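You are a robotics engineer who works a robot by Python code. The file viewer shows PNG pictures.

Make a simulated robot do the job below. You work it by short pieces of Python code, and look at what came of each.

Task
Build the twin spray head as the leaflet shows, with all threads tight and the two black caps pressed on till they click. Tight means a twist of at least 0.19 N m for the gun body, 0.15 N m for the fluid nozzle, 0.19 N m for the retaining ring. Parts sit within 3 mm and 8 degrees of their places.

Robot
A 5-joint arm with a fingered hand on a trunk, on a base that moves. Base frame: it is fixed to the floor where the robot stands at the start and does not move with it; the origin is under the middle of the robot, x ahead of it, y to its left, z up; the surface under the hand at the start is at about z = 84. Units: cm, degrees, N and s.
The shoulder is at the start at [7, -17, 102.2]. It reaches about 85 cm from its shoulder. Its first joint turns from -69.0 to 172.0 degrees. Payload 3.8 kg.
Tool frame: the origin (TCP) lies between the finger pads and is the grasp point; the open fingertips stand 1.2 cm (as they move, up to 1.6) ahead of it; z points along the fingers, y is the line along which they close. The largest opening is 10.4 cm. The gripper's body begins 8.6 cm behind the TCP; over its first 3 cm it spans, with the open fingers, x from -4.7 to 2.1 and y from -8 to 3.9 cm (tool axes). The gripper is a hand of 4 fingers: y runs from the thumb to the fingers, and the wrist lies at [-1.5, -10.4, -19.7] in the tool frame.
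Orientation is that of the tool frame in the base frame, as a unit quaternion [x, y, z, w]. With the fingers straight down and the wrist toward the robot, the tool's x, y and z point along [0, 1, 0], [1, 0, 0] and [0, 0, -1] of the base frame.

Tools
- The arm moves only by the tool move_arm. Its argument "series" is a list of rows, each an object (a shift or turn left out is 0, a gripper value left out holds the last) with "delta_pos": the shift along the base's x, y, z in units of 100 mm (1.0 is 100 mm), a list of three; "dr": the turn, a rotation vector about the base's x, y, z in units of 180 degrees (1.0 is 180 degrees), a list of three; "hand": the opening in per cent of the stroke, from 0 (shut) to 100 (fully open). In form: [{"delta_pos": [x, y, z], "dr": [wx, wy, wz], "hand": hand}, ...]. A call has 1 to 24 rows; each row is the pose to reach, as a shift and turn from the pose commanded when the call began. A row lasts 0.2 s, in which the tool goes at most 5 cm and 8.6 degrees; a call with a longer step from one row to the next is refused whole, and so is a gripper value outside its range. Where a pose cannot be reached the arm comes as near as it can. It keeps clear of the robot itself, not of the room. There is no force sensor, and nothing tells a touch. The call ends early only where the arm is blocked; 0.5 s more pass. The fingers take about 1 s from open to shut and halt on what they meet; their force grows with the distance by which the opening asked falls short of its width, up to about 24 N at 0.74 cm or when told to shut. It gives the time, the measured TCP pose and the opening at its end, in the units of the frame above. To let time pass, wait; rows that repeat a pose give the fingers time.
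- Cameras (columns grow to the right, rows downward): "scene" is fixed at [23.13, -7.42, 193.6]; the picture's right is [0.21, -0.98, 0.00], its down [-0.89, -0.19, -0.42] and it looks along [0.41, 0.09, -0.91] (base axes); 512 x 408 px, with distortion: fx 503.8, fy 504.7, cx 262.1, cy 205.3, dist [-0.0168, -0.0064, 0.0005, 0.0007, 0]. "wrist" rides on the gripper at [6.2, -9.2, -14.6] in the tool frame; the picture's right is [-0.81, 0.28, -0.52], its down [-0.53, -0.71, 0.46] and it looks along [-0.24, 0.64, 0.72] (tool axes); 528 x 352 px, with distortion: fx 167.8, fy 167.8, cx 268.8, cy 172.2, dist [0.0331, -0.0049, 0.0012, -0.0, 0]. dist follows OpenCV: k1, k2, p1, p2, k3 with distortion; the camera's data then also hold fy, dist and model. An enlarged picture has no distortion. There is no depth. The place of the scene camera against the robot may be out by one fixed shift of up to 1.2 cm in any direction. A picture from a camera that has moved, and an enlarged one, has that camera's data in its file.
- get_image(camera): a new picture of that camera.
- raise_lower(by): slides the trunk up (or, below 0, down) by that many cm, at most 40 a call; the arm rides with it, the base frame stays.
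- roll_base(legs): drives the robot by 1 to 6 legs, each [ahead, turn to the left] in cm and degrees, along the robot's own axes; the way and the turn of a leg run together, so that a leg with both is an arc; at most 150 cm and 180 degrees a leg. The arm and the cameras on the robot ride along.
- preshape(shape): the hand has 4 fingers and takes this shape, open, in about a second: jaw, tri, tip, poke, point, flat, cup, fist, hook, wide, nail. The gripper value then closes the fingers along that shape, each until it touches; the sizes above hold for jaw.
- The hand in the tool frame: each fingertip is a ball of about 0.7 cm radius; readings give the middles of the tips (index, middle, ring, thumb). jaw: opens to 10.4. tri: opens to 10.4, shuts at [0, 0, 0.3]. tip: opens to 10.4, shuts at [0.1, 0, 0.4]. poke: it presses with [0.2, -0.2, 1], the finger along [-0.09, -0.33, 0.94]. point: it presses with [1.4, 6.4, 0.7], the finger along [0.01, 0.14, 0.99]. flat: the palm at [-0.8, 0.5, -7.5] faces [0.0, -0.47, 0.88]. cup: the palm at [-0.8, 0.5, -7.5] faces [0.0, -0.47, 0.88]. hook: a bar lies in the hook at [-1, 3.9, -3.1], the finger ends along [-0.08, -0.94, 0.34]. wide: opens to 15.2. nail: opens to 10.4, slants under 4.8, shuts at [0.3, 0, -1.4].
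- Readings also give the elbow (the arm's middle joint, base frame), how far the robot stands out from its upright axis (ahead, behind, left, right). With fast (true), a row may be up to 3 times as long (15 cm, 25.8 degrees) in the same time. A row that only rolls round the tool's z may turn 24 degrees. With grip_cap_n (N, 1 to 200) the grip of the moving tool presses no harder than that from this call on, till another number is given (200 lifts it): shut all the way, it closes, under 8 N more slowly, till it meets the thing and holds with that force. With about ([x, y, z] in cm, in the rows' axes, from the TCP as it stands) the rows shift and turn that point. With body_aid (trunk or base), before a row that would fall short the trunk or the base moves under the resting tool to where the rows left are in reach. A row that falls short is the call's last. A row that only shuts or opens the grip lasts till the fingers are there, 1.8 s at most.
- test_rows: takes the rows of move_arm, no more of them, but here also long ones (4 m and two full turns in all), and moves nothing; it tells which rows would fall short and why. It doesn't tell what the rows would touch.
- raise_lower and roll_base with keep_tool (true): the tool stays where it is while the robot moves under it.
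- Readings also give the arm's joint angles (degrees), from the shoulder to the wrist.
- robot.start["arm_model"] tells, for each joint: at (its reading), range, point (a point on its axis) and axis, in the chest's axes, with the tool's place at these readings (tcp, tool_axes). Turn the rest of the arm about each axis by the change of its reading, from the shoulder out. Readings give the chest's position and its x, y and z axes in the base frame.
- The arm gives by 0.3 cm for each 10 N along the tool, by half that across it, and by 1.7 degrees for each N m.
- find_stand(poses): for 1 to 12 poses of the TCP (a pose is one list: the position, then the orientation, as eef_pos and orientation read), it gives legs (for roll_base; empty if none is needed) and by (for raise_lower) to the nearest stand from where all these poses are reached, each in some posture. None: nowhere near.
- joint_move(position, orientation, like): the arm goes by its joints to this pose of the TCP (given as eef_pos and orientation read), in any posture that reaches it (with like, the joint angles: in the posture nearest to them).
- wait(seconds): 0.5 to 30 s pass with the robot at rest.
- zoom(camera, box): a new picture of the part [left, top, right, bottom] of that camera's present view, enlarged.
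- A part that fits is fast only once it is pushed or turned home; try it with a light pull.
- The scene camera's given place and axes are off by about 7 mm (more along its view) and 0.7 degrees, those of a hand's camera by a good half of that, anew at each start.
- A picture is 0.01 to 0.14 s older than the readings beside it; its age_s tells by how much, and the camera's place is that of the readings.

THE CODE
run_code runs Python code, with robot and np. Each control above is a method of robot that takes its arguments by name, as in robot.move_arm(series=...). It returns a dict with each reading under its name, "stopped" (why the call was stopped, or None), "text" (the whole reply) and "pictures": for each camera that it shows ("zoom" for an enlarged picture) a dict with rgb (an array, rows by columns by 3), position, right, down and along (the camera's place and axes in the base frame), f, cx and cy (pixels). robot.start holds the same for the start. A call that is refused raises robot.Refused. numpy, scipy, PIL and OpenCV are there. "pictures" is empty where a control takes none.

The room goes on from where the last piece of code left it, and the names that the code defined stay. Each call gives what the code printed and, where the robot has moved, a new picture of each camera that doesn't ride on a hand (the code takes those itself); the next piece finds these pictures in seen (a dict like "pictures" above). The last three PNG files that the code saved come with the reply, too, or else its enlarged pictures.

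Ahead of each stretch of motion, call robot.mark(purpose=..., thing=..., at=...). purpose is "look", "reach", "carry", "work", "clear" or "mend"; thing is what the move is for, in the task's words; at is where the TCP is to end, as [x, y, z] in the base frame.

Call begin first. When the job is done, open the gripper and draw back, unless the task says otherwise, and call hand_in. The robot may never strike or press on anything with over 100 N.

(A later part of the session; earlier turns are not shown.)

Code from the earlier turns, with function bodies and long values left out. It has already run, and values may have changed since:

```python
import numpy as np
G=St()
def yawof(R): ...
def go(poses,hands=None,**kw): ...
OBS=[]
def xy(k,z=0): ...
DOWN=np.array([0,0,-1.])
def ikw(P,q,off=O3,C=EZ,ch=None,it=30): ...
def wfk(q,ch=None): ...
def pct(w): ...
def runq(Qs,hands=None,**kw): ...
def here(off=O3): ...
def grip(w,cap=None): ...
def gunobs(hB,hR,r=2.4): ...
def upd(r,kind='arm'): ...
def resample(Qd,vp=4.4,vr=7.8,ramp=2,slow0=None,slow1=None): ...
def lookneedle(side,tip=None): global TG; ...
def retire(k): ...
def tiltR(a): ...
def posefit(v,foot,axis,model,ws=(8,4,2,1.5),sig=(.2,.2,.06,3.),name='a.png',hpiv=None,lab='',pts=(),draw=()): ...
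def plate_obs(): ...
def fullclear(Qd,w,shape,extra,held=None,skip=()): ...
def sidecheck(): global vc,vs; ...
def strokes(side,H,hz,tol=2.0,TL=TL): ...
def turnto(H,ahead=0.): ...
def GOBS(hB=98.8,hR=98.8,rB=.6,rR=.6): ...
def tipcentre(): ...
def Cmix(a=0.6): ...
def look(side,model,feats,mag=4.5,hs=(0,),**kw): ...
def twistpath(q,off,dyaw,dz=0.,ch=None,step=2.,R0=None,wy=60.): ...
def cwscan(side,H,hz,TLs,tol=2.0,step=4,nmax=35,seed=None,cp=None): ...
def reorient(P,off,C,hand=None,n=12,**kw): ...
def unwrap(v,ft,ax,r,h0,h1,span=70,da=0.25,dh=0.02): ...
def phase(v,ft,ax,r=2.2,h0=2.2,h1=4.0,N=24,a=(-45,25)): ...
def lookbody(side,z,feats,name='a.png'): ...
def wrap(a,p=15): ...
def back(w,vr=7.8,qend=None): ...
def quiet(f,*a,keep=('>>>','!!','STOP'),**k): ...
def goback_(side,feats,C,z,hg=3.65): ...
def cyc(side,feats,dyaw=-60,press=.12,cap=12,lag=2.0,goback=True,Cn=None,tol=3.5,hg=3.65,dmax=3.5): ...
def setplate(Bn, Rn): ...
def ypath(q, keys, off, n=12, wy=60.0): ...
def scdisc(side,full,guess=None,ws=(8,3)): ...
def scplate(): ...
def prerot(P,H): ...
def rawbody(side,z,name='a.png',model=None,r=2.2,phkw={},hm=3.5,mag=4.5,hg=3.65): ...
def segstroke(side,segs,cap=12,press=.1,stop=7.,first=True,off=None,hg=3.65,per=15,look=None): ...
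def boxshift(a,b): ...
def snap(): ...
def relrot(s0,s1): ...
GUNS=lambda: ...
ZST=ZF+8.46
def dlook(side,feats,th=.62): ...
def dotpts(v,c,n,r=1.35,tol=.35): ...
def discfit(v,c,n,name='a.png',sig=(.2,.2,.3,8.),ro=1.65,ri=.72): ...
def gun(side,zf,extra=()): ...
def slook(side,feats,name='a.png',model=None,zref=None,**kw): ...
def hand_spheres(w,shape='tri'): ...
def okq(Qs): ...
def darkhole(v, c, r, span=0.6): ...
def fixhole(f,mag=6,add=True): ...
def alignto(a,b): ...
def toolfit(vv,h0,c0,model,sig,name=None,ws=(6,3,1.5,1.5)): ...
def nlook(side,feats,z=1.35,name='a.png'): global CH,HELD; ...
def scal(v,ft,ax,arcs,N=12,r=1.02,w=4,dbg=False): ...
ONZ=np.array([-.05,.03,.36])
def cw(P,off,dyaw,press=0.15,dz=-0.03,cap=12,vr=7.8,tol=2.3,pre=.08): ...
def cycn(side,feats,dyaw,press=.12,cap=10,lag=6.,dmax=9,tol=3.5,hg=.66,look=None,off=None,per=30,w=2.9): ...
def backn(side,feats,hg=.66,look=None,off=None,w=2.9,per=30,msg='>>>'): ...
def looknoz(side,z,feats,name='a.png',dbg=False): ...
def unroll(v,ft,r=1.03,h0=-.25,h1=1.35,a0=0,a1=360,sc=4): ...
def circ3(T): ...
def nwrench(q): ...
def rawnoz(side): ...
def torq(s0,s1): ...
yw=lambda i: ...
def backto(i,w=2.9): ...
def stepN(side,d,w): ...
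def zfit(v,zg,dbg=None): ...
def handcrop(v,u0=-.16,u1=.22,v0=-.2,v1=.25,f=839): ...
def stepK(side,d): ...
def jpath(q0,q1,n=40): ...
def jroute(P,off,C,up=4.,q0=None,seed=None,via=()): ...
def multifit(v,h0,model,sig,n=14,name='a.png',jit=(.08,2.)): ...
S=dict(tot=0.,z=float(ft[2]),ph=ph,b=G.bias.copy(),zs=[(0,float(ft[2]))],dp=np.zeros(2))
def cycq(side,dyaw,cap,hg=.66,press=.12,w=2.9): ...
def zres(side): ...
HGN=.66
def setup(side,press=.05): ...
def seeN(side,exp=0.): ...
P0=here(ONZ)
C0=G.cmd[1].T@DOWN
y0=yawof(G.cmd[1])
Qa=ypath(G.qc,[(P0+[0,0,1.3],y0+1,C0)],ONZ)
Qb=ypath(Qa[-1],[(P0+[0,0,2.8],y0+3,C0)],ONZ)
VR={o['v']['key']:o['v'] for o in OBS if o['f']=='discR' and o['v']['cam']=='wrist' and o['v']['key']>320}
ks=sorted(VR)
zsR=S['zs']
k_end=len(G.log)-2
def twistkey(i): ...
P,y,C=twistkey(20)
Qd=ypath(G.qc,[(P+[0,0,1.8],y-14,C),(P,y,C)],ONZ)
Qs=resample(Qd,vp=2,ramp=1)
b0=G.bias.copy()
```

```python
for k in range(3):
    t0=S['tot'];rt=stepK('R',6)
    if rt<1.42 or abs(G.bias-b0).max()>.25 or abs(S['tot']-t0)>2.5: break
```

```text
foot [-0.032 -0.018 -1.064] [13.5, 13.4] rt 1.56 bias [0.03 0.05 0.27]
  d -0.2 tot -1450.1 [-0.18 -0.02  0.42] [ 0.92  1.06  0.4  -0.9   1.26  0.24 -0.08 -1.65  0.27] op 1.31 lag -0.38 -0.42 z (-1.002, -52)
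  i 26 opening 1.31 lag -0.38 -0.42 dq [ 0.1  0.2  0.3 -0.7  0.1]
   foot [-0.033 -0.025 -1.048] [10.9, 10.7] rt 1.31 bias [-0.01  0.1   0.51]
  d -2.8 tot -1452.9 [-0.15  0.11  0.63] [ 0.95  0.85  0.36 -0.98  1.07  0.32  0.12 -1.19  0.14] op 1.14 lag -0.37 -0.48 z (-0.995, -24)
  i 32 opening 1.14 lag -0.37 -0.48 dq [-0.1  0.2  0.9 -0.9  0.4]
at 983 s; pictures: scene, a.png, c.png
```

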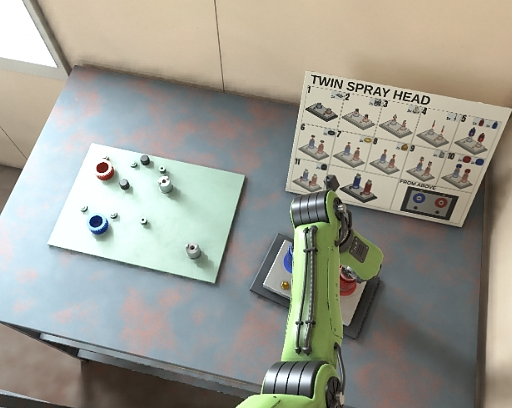

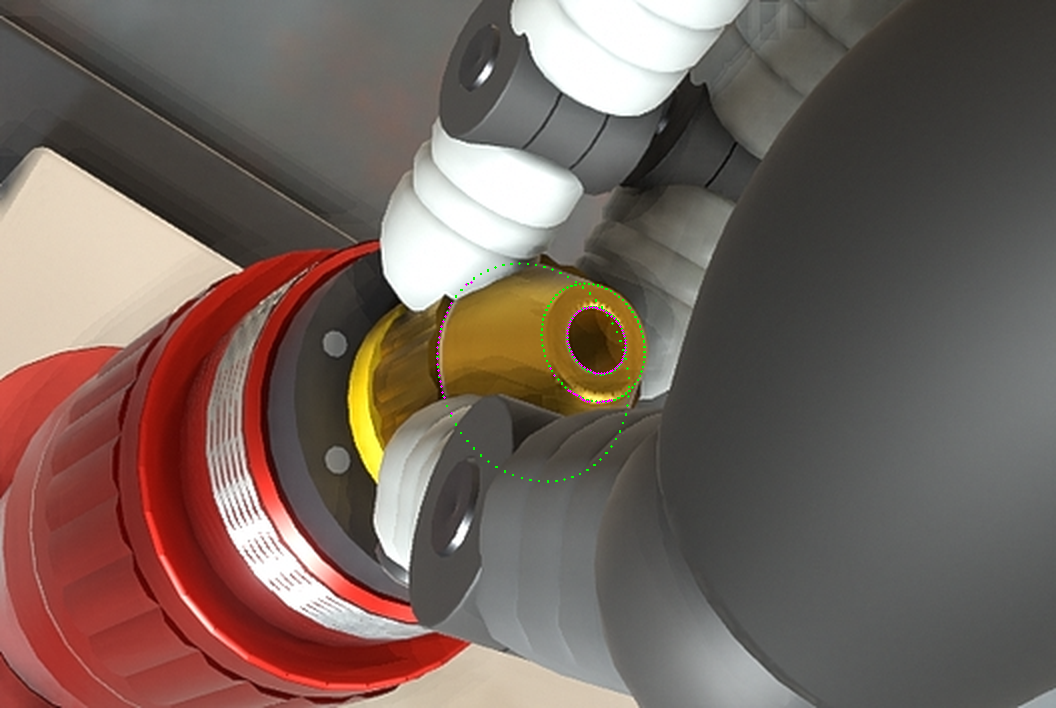

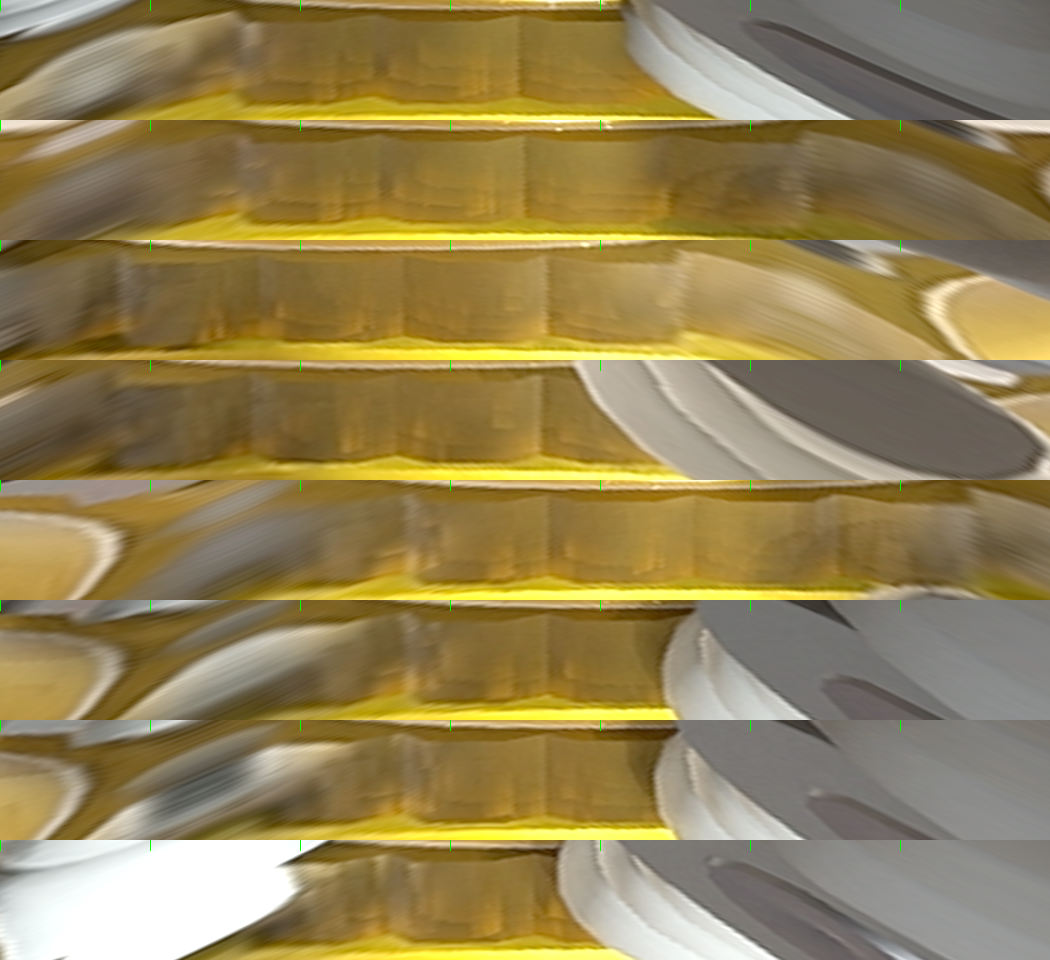

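```python
s0=snap();grip(pct(2.9));s1=snap();W=torq(s0,s1);seeN('R')
S['b']=np.array([.02,.1,.24]);i_=S['i'];old=G.twf.copy()
q1,e=ikw(xy('R',S['z']+HGN)-S['b'],G.twf[0],ONZ,S['C']);G.tw=old[:i_+1]
back(2.7,qend=q1);setup('R',press=0.);seeN('R')
```

```text
opening 2.77 [[0.91, 2.1, 0.38], [-0.91, 2.1, 0.36], [-2.49, -0.67, -5.57], [-0.02, -2.37, 0.28]]
rot [ 0.207  0.487 -0.002] +- [0.021 0.014 0.006] tcp shift [-0.032 -0.091 -0.228] inl [31, 4, 0, 36, 45, 16, 49, 21] of 214 | readings [0.16 0.44 0.02] [0.11 0.43 0.02] [-0.03 -0.14 -0.01]
wrench on hand [ 2.143  6.086  7.597 -0.122 -0.287  0.001] proj [ 2.08   6.033  7.634 -0.077 -0.298  0.002] F tool [ 0.8 -6.9 -7.1] n [-0.97  0.25 -0.01]
   foot [-0.038 -0.01  -1.068] [4.8, 4.0] rt 2.33 bias [-0.06  0.04  0.28]
  d -6.3 tot -1459.2 [-0.12  0.01  0.42] [ 0.91  2.1   0.38 -0.91  2.1   0.36 -0.02 -2.37  0.28] op 2.77 lag -0.35 -0.49 z (-0.994, -15)
   foot [-0.031 -0.023 -1.054] [4.8, 3.7] rt 2.20 bias [-0.07  0.14  0.24]
  d -0.2 tot -1459.4 [-0.02  0.11  0.39] [ 0.95  2.01  0.43 -0.91  2.02  0.34  0.01 -2.17  0.3 ] op 2.63 lag 0.04 -0.04 z (-0.989, 4)
at 986 s; pictures: scene, a.png, c.png
```

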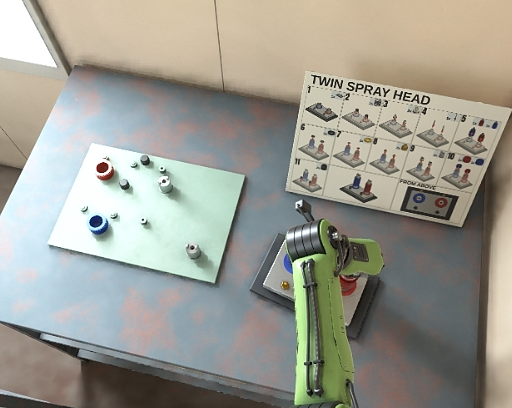

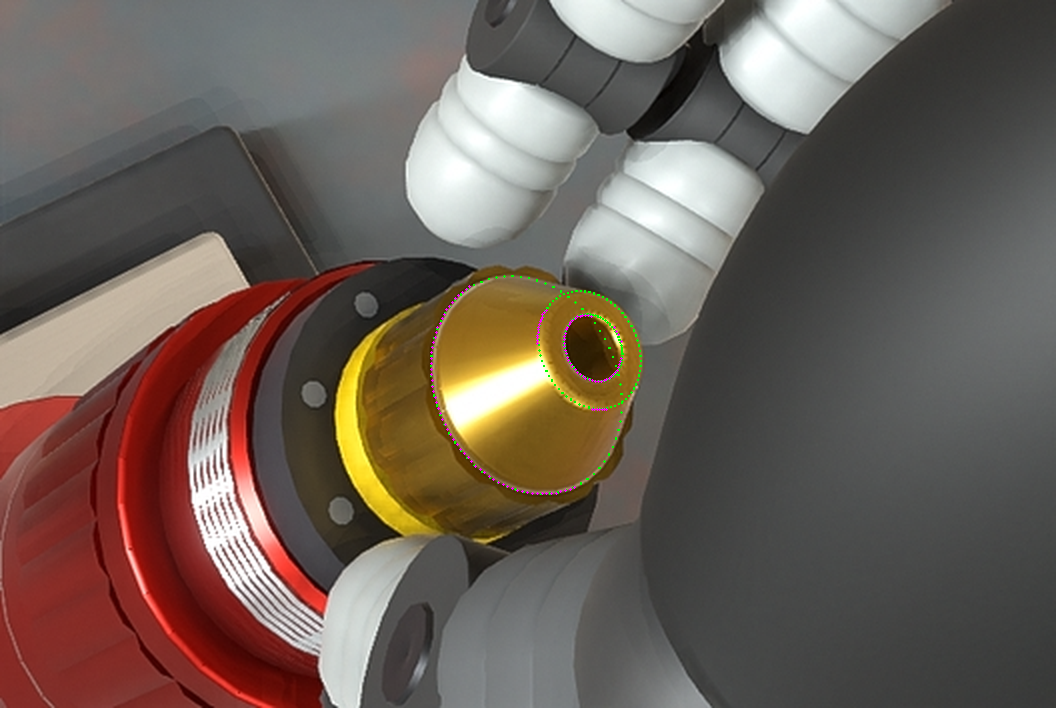

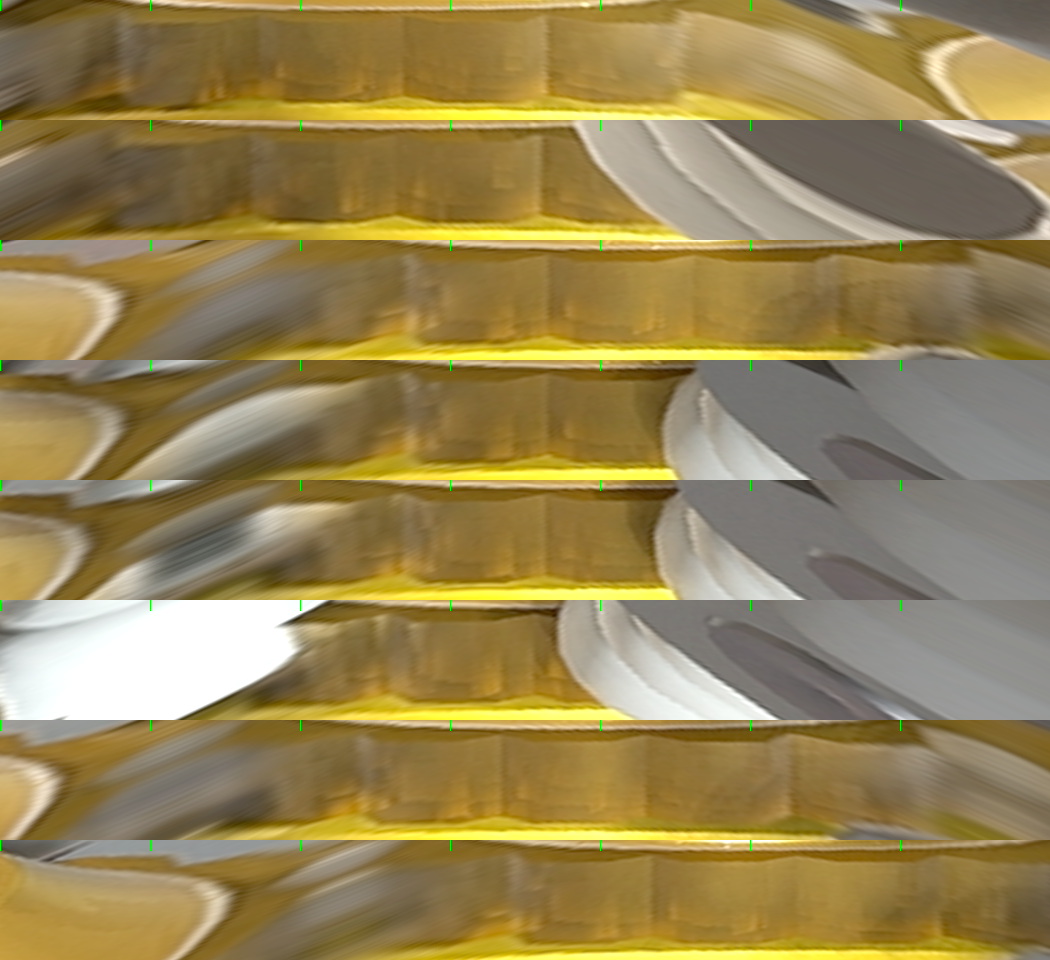

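```python
import inspect
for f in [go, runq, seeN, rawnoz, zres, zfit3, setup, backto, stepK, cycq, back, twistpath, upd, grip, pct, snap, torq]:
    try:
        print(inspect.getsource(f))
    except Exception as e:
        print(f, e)
print(S.keys(), {k:(v if np.size(v)<8 else '...') for k,v in S.items() if not isinstance(v,(list,dict))})
```

```text
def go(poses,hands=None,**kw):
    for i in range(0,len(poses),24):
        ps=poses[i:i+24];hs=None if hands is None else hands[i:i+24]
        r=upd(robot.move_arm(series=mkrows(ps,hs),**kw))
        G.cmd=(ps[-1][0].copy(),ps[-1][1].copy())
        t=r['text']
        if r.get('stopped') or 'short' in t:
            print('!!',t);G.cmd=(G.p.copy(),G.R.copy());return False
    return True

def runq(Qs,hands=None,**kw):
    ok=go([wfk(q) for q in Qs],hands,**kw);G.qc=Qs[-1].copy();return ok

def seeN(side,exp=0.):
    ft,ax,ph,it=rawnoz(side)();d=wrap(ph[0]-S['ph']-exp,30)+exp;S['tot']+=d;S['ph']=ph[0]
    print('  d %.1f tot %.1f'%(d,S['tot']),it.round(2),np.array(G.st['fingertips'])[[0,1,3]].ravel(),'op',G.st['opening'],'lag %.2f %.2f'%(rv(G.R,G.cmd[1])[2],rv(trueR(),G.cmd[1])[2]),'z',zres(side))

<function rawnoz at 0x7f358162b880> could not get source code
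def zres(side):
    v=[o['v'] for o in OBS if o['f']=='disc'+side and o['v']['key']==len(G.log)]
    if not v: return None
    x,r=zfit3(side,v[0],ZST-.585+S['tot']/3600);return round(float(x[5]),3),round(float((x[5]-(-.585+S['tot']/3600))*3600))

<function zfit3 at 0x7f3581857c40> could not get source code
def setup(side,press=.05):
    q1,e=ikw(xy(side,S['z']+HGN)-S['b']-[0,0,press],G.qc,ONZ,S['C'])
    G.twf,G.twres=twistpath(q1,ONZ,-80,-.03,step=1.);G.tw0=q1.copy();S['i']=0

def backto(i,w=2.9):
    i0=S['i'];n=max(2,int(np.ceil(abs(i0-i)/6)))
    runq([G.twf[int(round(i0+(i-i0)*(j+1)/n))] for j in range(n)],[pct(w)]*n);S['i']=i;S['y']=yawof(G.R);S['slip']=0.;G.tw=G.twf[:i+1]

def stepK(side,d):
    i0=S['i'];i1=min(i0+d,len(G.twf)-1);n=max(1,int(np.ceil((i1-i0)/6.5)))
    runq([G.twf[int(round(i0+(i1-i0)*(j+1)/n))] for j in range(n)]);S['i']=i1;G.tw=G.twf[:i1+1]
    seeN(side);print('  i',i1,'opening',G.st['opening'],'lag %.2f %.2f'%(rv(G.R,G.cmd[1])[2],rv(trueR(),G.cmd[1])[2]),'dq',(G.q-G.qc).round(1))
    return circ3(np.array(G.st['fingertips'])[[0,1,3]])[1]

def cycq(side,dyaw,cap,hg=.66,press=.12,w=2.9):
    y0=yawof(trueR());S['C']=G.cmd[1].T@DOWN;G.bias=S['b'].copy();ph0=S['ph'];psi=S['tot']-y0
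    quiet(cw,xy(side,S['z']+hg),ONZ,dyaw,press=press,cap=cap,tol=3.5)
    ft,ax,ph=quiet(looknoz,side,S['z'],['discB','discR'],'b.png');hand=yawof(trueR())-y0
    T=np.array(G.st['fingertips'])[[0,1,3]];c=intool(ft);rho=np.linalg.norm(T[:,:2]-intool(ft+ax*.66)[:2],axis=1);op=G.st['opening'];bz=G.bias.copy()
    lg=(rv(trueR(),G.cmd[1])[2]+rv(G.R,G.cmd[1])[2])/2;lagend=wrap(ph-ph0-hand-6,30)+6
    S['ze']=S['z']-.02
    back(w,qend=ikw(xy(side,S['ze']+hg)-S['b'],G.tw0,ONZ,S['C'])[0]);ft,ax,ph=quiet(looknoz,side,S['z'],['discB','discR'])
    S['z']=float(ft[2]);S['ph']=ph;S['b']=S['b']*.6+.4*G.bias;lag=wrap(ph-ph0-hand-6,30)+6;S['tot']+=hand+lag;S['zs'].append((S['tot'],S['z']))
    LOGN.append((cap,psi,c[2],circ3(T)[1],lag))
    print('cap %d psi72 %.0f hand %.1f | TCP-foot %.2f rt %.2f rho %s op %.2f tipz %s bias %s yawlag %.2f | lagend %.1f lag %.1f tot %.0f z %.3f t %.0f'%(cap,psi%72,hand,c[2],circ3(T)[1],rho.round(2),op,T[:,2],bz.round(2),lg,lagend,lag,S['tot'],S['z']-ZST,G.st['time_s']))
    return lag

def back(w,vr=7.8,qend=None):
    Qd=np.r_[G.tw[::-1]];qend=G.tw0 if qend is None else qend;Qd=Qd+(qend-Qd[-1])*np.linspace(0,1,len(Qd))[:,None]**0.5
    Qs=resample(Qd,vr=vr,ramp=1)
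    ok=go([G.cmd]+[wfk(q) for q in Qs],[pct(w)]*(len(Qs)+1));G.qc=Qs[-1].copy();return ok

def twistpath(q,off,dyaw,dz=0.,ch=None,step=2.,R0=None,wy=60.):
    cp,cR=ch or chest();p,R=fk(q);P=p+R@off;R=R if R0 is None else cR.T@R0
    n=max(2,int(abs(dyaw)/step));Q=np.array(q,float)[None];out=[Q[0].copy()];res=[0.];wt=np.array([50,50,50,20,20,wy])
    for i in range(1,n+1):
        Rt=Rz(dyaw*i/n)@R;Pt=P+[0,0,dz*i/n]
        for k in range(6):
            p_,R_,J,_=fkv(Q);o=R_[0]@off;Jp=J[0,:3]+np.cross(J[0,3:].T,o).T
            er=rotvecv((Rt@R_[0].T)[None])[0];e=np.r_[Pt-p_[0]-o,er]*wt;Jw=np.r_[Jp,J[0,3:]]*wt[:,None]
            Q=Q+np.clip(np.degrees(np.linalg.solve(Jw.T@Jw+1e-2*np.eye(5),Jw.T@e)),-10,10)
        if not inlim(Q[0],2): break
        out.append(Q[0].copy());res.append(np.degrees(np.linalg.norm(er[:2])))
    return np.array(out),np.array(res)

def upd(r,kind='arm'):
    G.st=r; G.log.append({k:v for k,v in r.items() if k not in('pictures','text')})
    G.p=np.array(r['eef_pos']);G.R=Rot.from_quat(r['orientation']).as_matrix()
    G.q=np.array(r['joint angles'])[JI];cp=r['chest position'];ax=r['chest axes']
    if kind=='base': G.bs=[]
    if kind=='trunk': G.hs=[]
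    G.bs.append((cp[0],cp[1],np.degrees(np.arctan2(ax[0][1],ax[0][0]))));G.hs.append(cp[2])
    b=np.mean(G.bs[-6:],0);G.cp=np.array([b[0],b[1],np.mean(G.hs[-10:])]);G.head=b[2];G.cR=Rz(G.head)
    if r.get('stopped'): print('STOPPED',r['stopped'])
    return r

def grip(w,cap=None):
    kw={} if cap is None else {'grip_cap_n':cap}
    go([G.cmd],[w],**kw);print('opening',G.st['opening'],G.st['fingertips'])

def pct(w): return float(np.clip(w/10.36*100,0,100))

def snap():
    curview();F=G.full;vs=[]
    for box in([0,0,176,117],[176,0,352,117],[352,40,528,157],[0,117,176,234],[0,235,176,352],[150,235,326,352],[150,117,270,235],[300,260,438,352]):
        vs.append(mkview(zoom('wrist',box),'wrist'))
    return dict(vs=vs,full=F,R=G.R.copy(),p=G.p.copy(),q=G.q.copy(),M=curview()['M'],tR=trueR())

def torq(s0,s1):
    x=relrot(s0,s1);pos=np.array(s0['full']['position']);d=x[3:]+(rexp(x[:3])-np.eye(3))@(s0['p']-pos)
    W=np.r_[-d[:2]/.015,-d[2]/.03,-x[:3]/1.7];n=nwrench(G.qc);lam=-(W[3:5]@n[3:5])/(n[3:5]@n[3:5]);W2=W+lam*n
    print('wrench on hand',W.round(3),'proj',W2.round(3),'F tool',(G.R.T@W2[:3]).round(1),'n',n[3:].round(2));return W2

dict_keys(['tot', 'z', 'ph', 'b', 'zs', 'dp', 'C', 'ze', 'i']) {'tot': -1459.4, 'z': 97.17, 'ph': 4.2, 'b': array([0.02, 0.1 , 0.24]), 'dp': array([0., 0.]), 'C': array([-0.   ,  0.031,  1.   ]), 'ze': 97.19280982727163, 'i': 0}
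at 986 s; pictures: none, as the robot has not moved
```

```python
robot.mark(purpose='work',thing='fluid nozzle',at=list(map(float,G.p)))
idx=(0,8,24,40,52,58)
Qs=[G.twf[i] for i in idx]
ok=go([wfk(q) for q in Qs],[0,0,0,0,0,pct(2.9)],grip_cap_n=20,fast=True)
G.qc=Qs[-1].copy();S['i']=idx[-1];G.tw=G.twf[:idx[-1]+1]
print(ok,G.st['time_s'],G.st['opening'],G.st['fingertips'],(G.q-G.qc).round(1))
seeN('R',25)
from PIL import Image
im=robot.get_image(camera='wrist')['pictures']['wrist']['rgb']
z=robot.zoom(camera='wrist',box=[200,100,376,217])['pictures']['zoom']['rgb']
Image.fromarray(z).save('a.png')
```

```text
True 987.9 1.68 [[1.13, 1.59, 0.38], [-0.93, 1.7, 0.45], [-2.57, -0.66, -5.82], [-0.22, -0.77, -0.03]] [ 0.5  0.   0.3 -1.1  0.3]
   foot [-0.034 -0.023 -1.06 ] [22.7, 16.6] rt 1.44 bias [-0.28 -0.28  0.88]
  d 13.3 tot -1446.1 [-0.07 -0.38  1.04] [ 1.13  1.59  0.38 -0.93  1.7   0.45 -0.22 -0.77 -0.03] op 1.68 lag -0.69 -0.88 z (-0.999, -44)
at 988 s; pictures: scene, c.png, a.png
```

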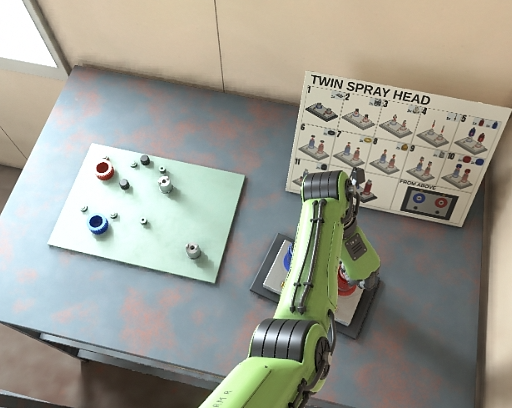

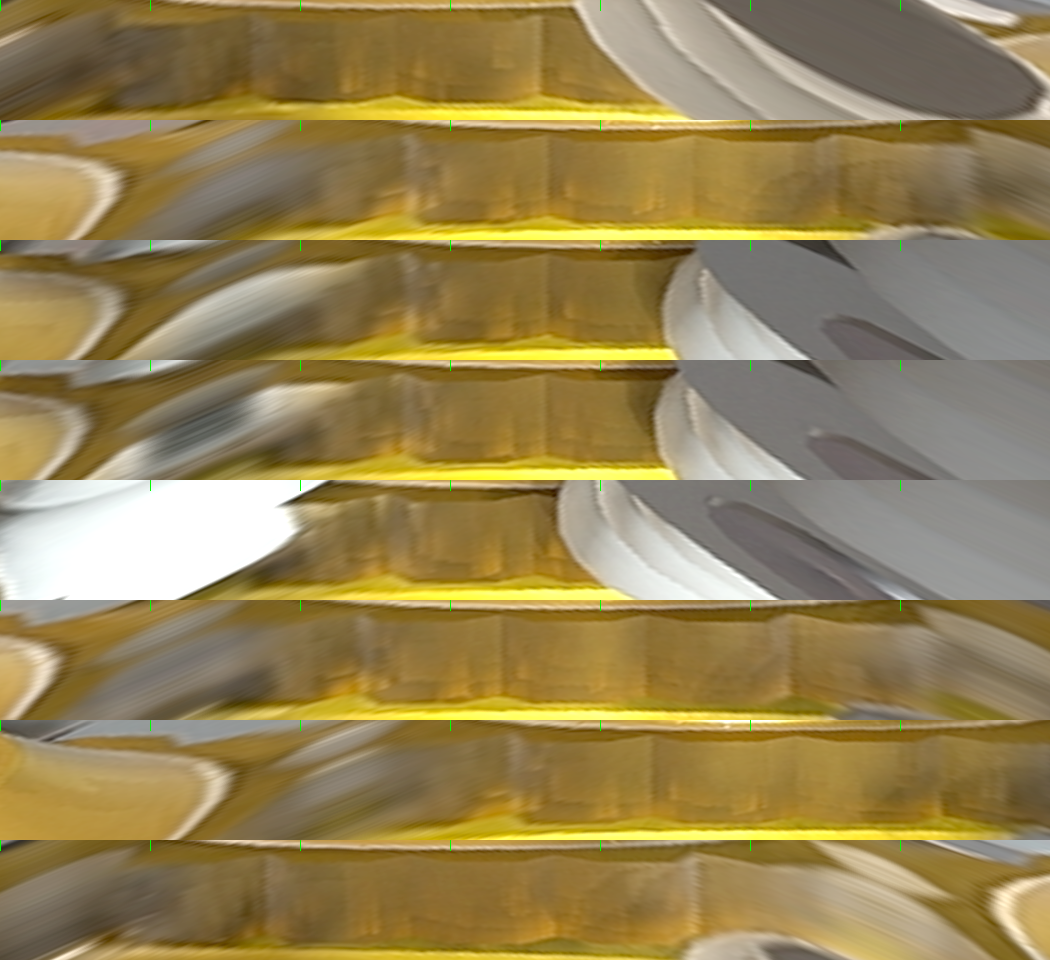

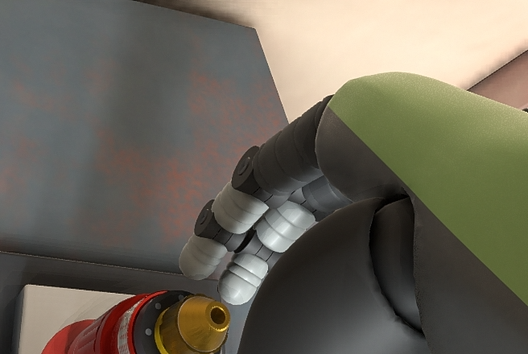

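```python
S['tot']-=30;print(S['tot'],zres('R'))
r=robot.get_image(camera='wrist');im=r['pictures']['wrist']['rgb'];print({k:r[k] for k in r if k in('opening','fingertips','time_s')})
Image.fromarray(im).resize((1056,704)).save('b.png')
z=robot.zoom(camera='wrist',box=[215,170,335,250])['pictures']['zoom']['rgb']
Image.fromarray(z).resize((1056,704)).save('a.png')
z=robot.zoom(camera='scene',box=[310,240,400,312])['pictures']['zoom']['rgb']
Image.fromarray(z).save('c.png')
```

```text
-1476.1000000000001 (-0.999, -14)
{}
at 988 s; pictures: b.png, a.png, c.png
```

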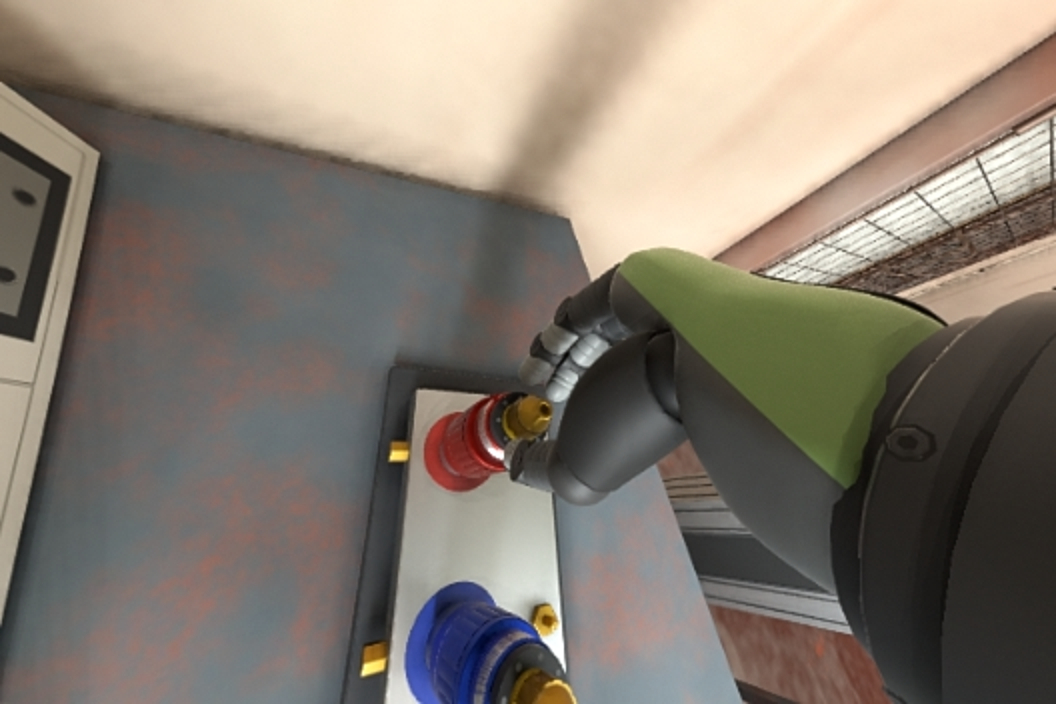

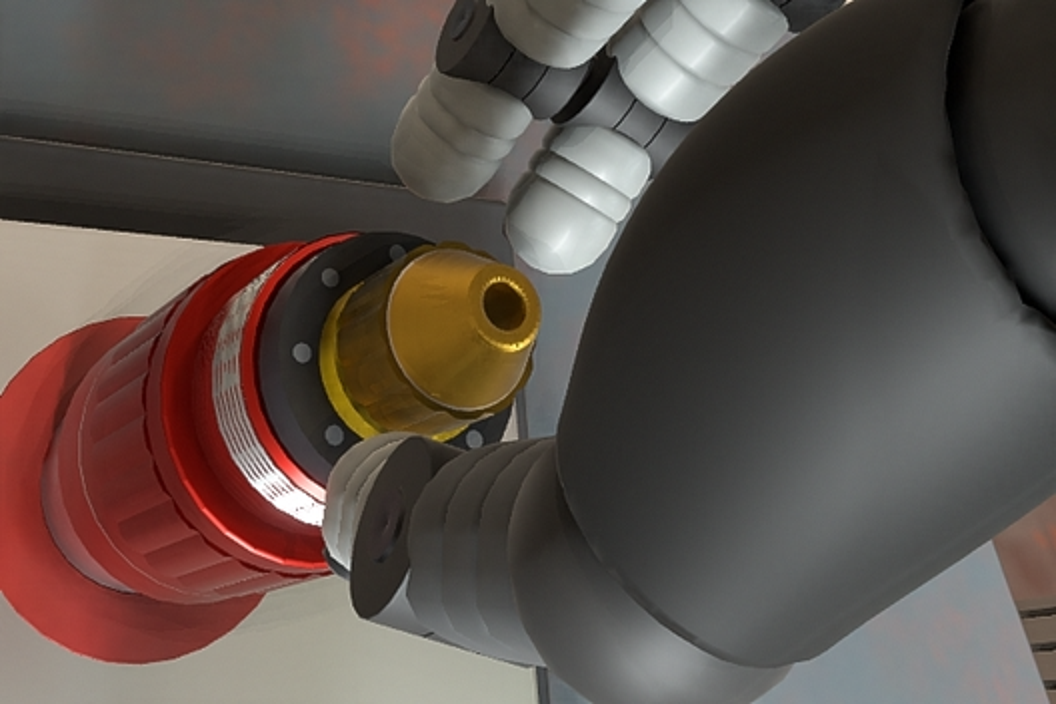

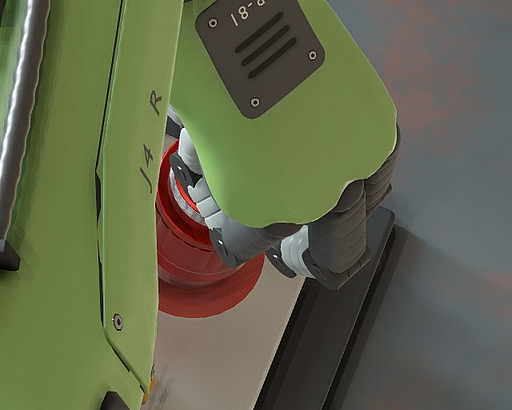

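```python
r=robot.zoom(camera='wrist',box=[215,170,335,250]);pic=r['pictures']['zoom']
import cv2
im=np.ascontiguousarray(np.array(Image.fromarray(pic['rgb']).resize((1056,704))))
sc=1056/pic['rgb'].shape[1]
def prj(P):
    d=np.array(P)-np.array(pic['position']);x=d@np.array(pic['right']);y=d@np.array(pic['down']);zz=d@np.array(pic['along'])
    return np.array([pic['cx']+pic['f']*x/zz,pic['cy']+pic['f']*y/zz])*sc,pic['f']/zz*sc
for t in G.st['fingertips']:
    u,k=prj(G.p+G.R@np.array(t));print(u,k)
    cv2.circle(im,tuple(int(a) for a in u),int(k*.7),(0,255,0),1);cv2.circle(im,tuple(int(a) for a in u),3,(0,255,0),-1)
Image.fromarray(im).save('a.png')
print(G.p,G.cmd[0],G.st['text'])
```

```text
[425.555 164.454] 79.18353467592841
[554.184 240.807] 76.61475770326294
[1012.659  303.183] 108.34364696740636
[476.987 367.921] 85.98382839759842
[ 58.04 -17.14  98.52] [ 58.009 -17.444  97.929] time_s: 987.9
eef_pos: [58.04, -17.14, 98.52]
orientation: [0.941, -0.336, 0.009, -0.027]
opening: 1.68
shape: tri
fingertips: [[1.13, 1.59, 0.38], [-0.93, 1.7, 0.45], [-2.57, -0.66, -5.82], [-0.22, -0.77, -0.03]]
joint angles: [29.7, 30.6, 0.0, 49.6, 0.0, -105.2, 126.9]
elbow: [35.03, -8.1, 124.42]
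joints allow a turn about the tool's z of: [0.0, -10.0]
trunk travel left (down, up): [-93.6, 0.4]
robot x, y, heading: [1.29, 16.18, 19.1]
stands out: [56.0, 27.2, 30.9, 55.0]
chest position: [0.86, 16.73, 148.33]
chest axes: [[0.944, 0.3299, 0.001], [-0.3299, 0.944, -0.0013], [-0.0014, 0.0009, 1.0]]
at 988 s; pictures: a.png
```

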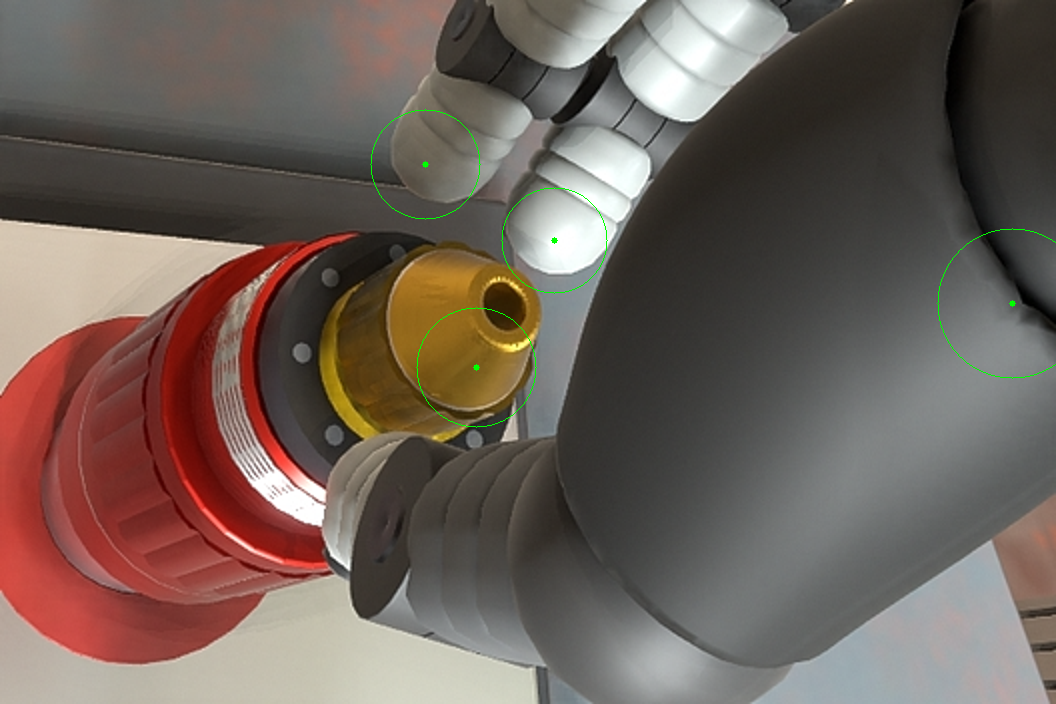

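```python
r=robot.get_image(camera='wrist');print(r['text'][:600]);print(r['pictures']['wrist']['position'],G.p+G.R@np.array([6.2,-9.2,-14.6]))
upd(robot.wait(seconds=.5));print(G.st['text'])
seeN('R',0)
```

```text
taken
[ 68.01 -14.77 113.34] [ 68.143 -14.613 113.612]
time_s: 988.7
eef_pos: [57.89, -17.3, 98.17]
orientation: [0.942, -0.334, 0.009, -0.028]
opening: 2.94
shape: tri
fingertips: [[0.87, 2.2, 0.42], [-0.95, 2.16, 0.47], [-2.48, -0.71, -5.64], [0.02, -2.41, 0.4]]
joint angles: [29.4, 30.5, 0.0, 49.4, 0.0, -104.6, 126.9]
elbow: [35.18, -7.49, 124.26]
trunk travel left (down, up): [-93.6, 0.4]
robot x, y, heading: [1.3, 16.18, 19.1]
stands out: [55.9, 27.2, 30.9, 55.1]
chest position: [1.02, 16.56, 148.37]
chest axes: [[0.9439, 0.3302, 0.001], [-0.3302, 0.9439, 0.0], [-0.001, -0.0003, 1.0]]
   foot [-0.025 -0.001 -1.052] [17.2, 16.9] rt 2.39 bias [-0.06  0.16  0.22]
  d -0.5 tot -1476.6 [0.03 0.03 0.35] [ 0.87  2.2   0.42 -0.95  2.16  0.47  0.02 -2.41  0.4 ] op 2.94 lag -0.44 -0.42 z (-0.993, 9)
at 989 s; pictures: scene, a.png, c.png
```

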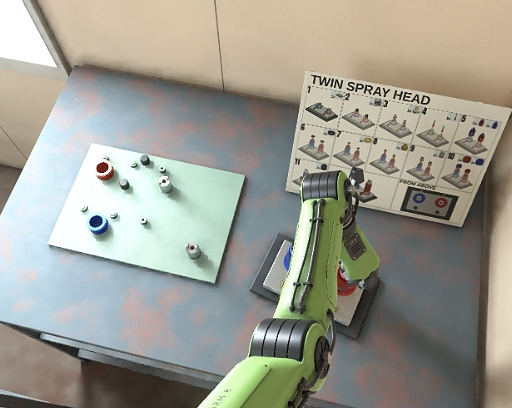

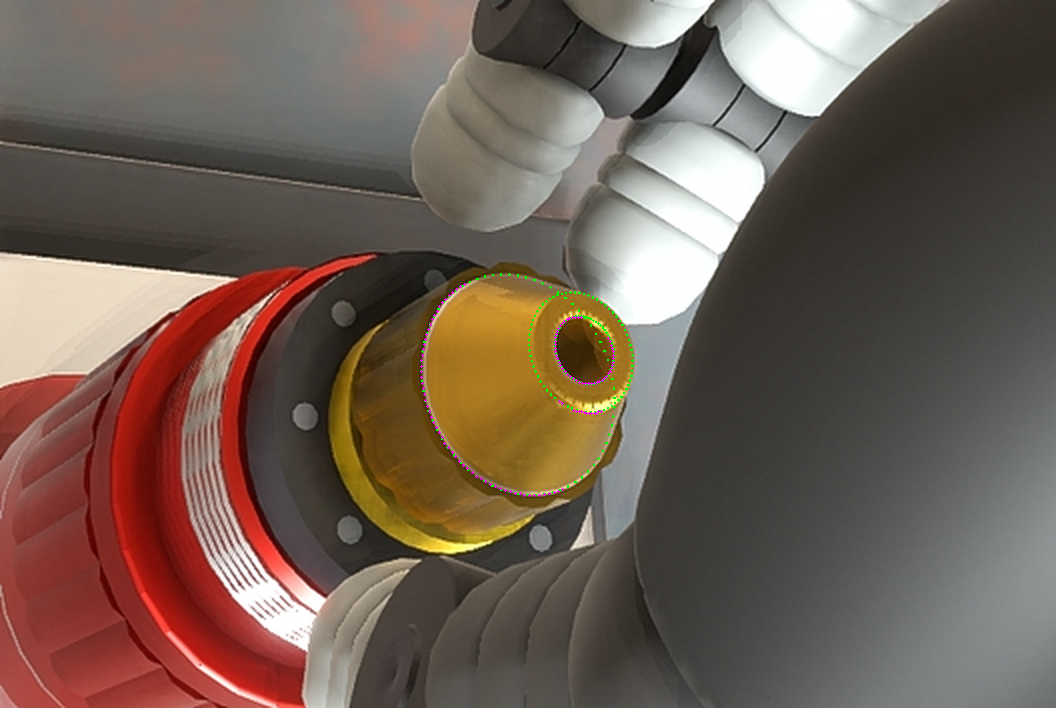

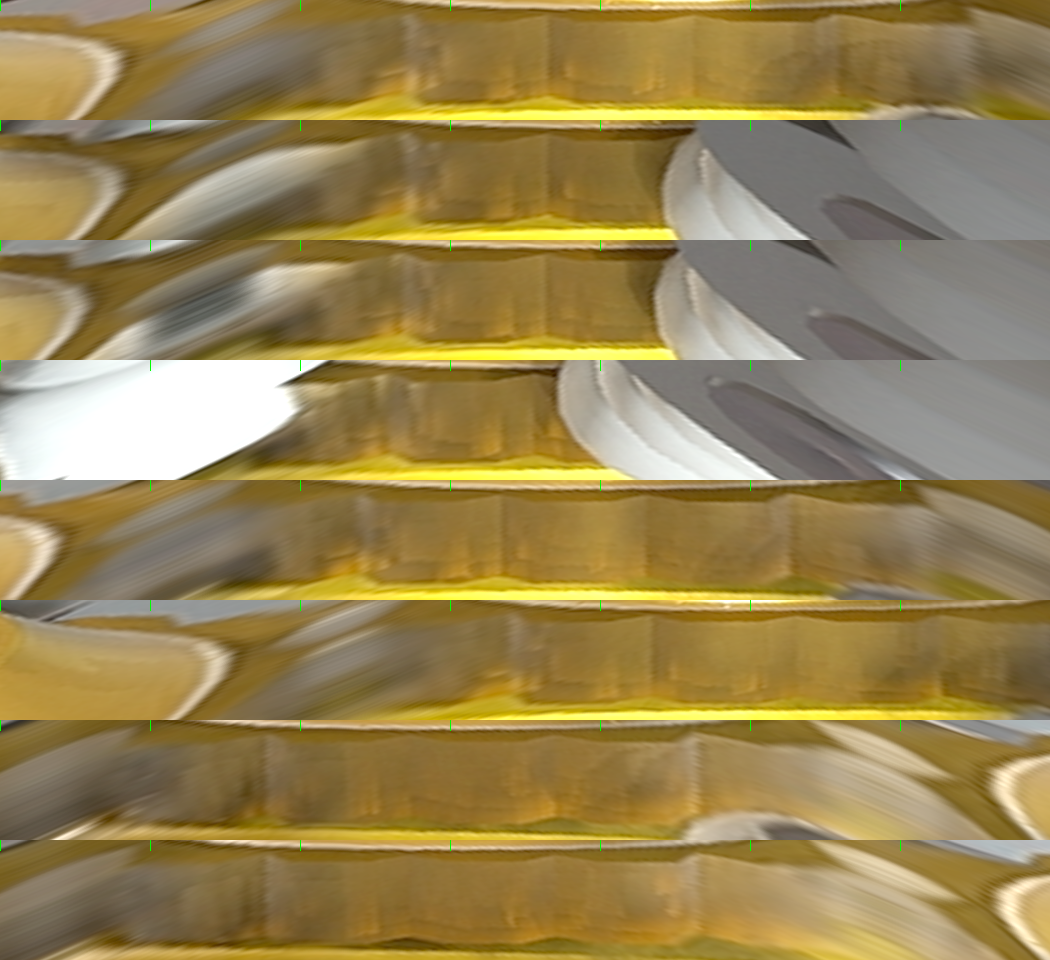

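```python
def brisk(side,i0,steps=(8,23,27),cap=200,w=2.9,exp=-8):
    if S['i']!=i0: backto(i0,w)
    idx=[i0]+[i0+s for s in steps];Qs=[G.twf[i] for i in idx]
    ok=go([wfk(q) for q in Qs]+[wfk(Qs[-1])],[0]*(len(Qs)-1)+[pct(w)]*2,grip_cap_n=cap,fast=True)
    G.qc=Qs[-1].copy();S['i']=idx[-1];G.tw=G.twf[:idx[-1]+1]
    print(ok,G.st['time_s'],G.st['opening'],(G.q-G.qc).round(1))
    seeN(side,exp)
brisk('R',28)
```

```text
True 992.2 2.53 [ 0.   0.   0.3 -0.6  0.4]
   foot [-0.035 -0.005 -1.053] [17.9, 18.0] rt 2.33 bias [ 0.01 -0.04  0.1 ]
  d 1.0 tot -1475.6 [-0.1  -0.11  0.26] [ 0.89  2.13  0.36 -0.95  2.16  0.47  0.   -2.32  0.34] op 2.53 lag -0.52 -0.51 z (-0.991, 13)
at 992 s; pictures: scene, a.png, c.png
```

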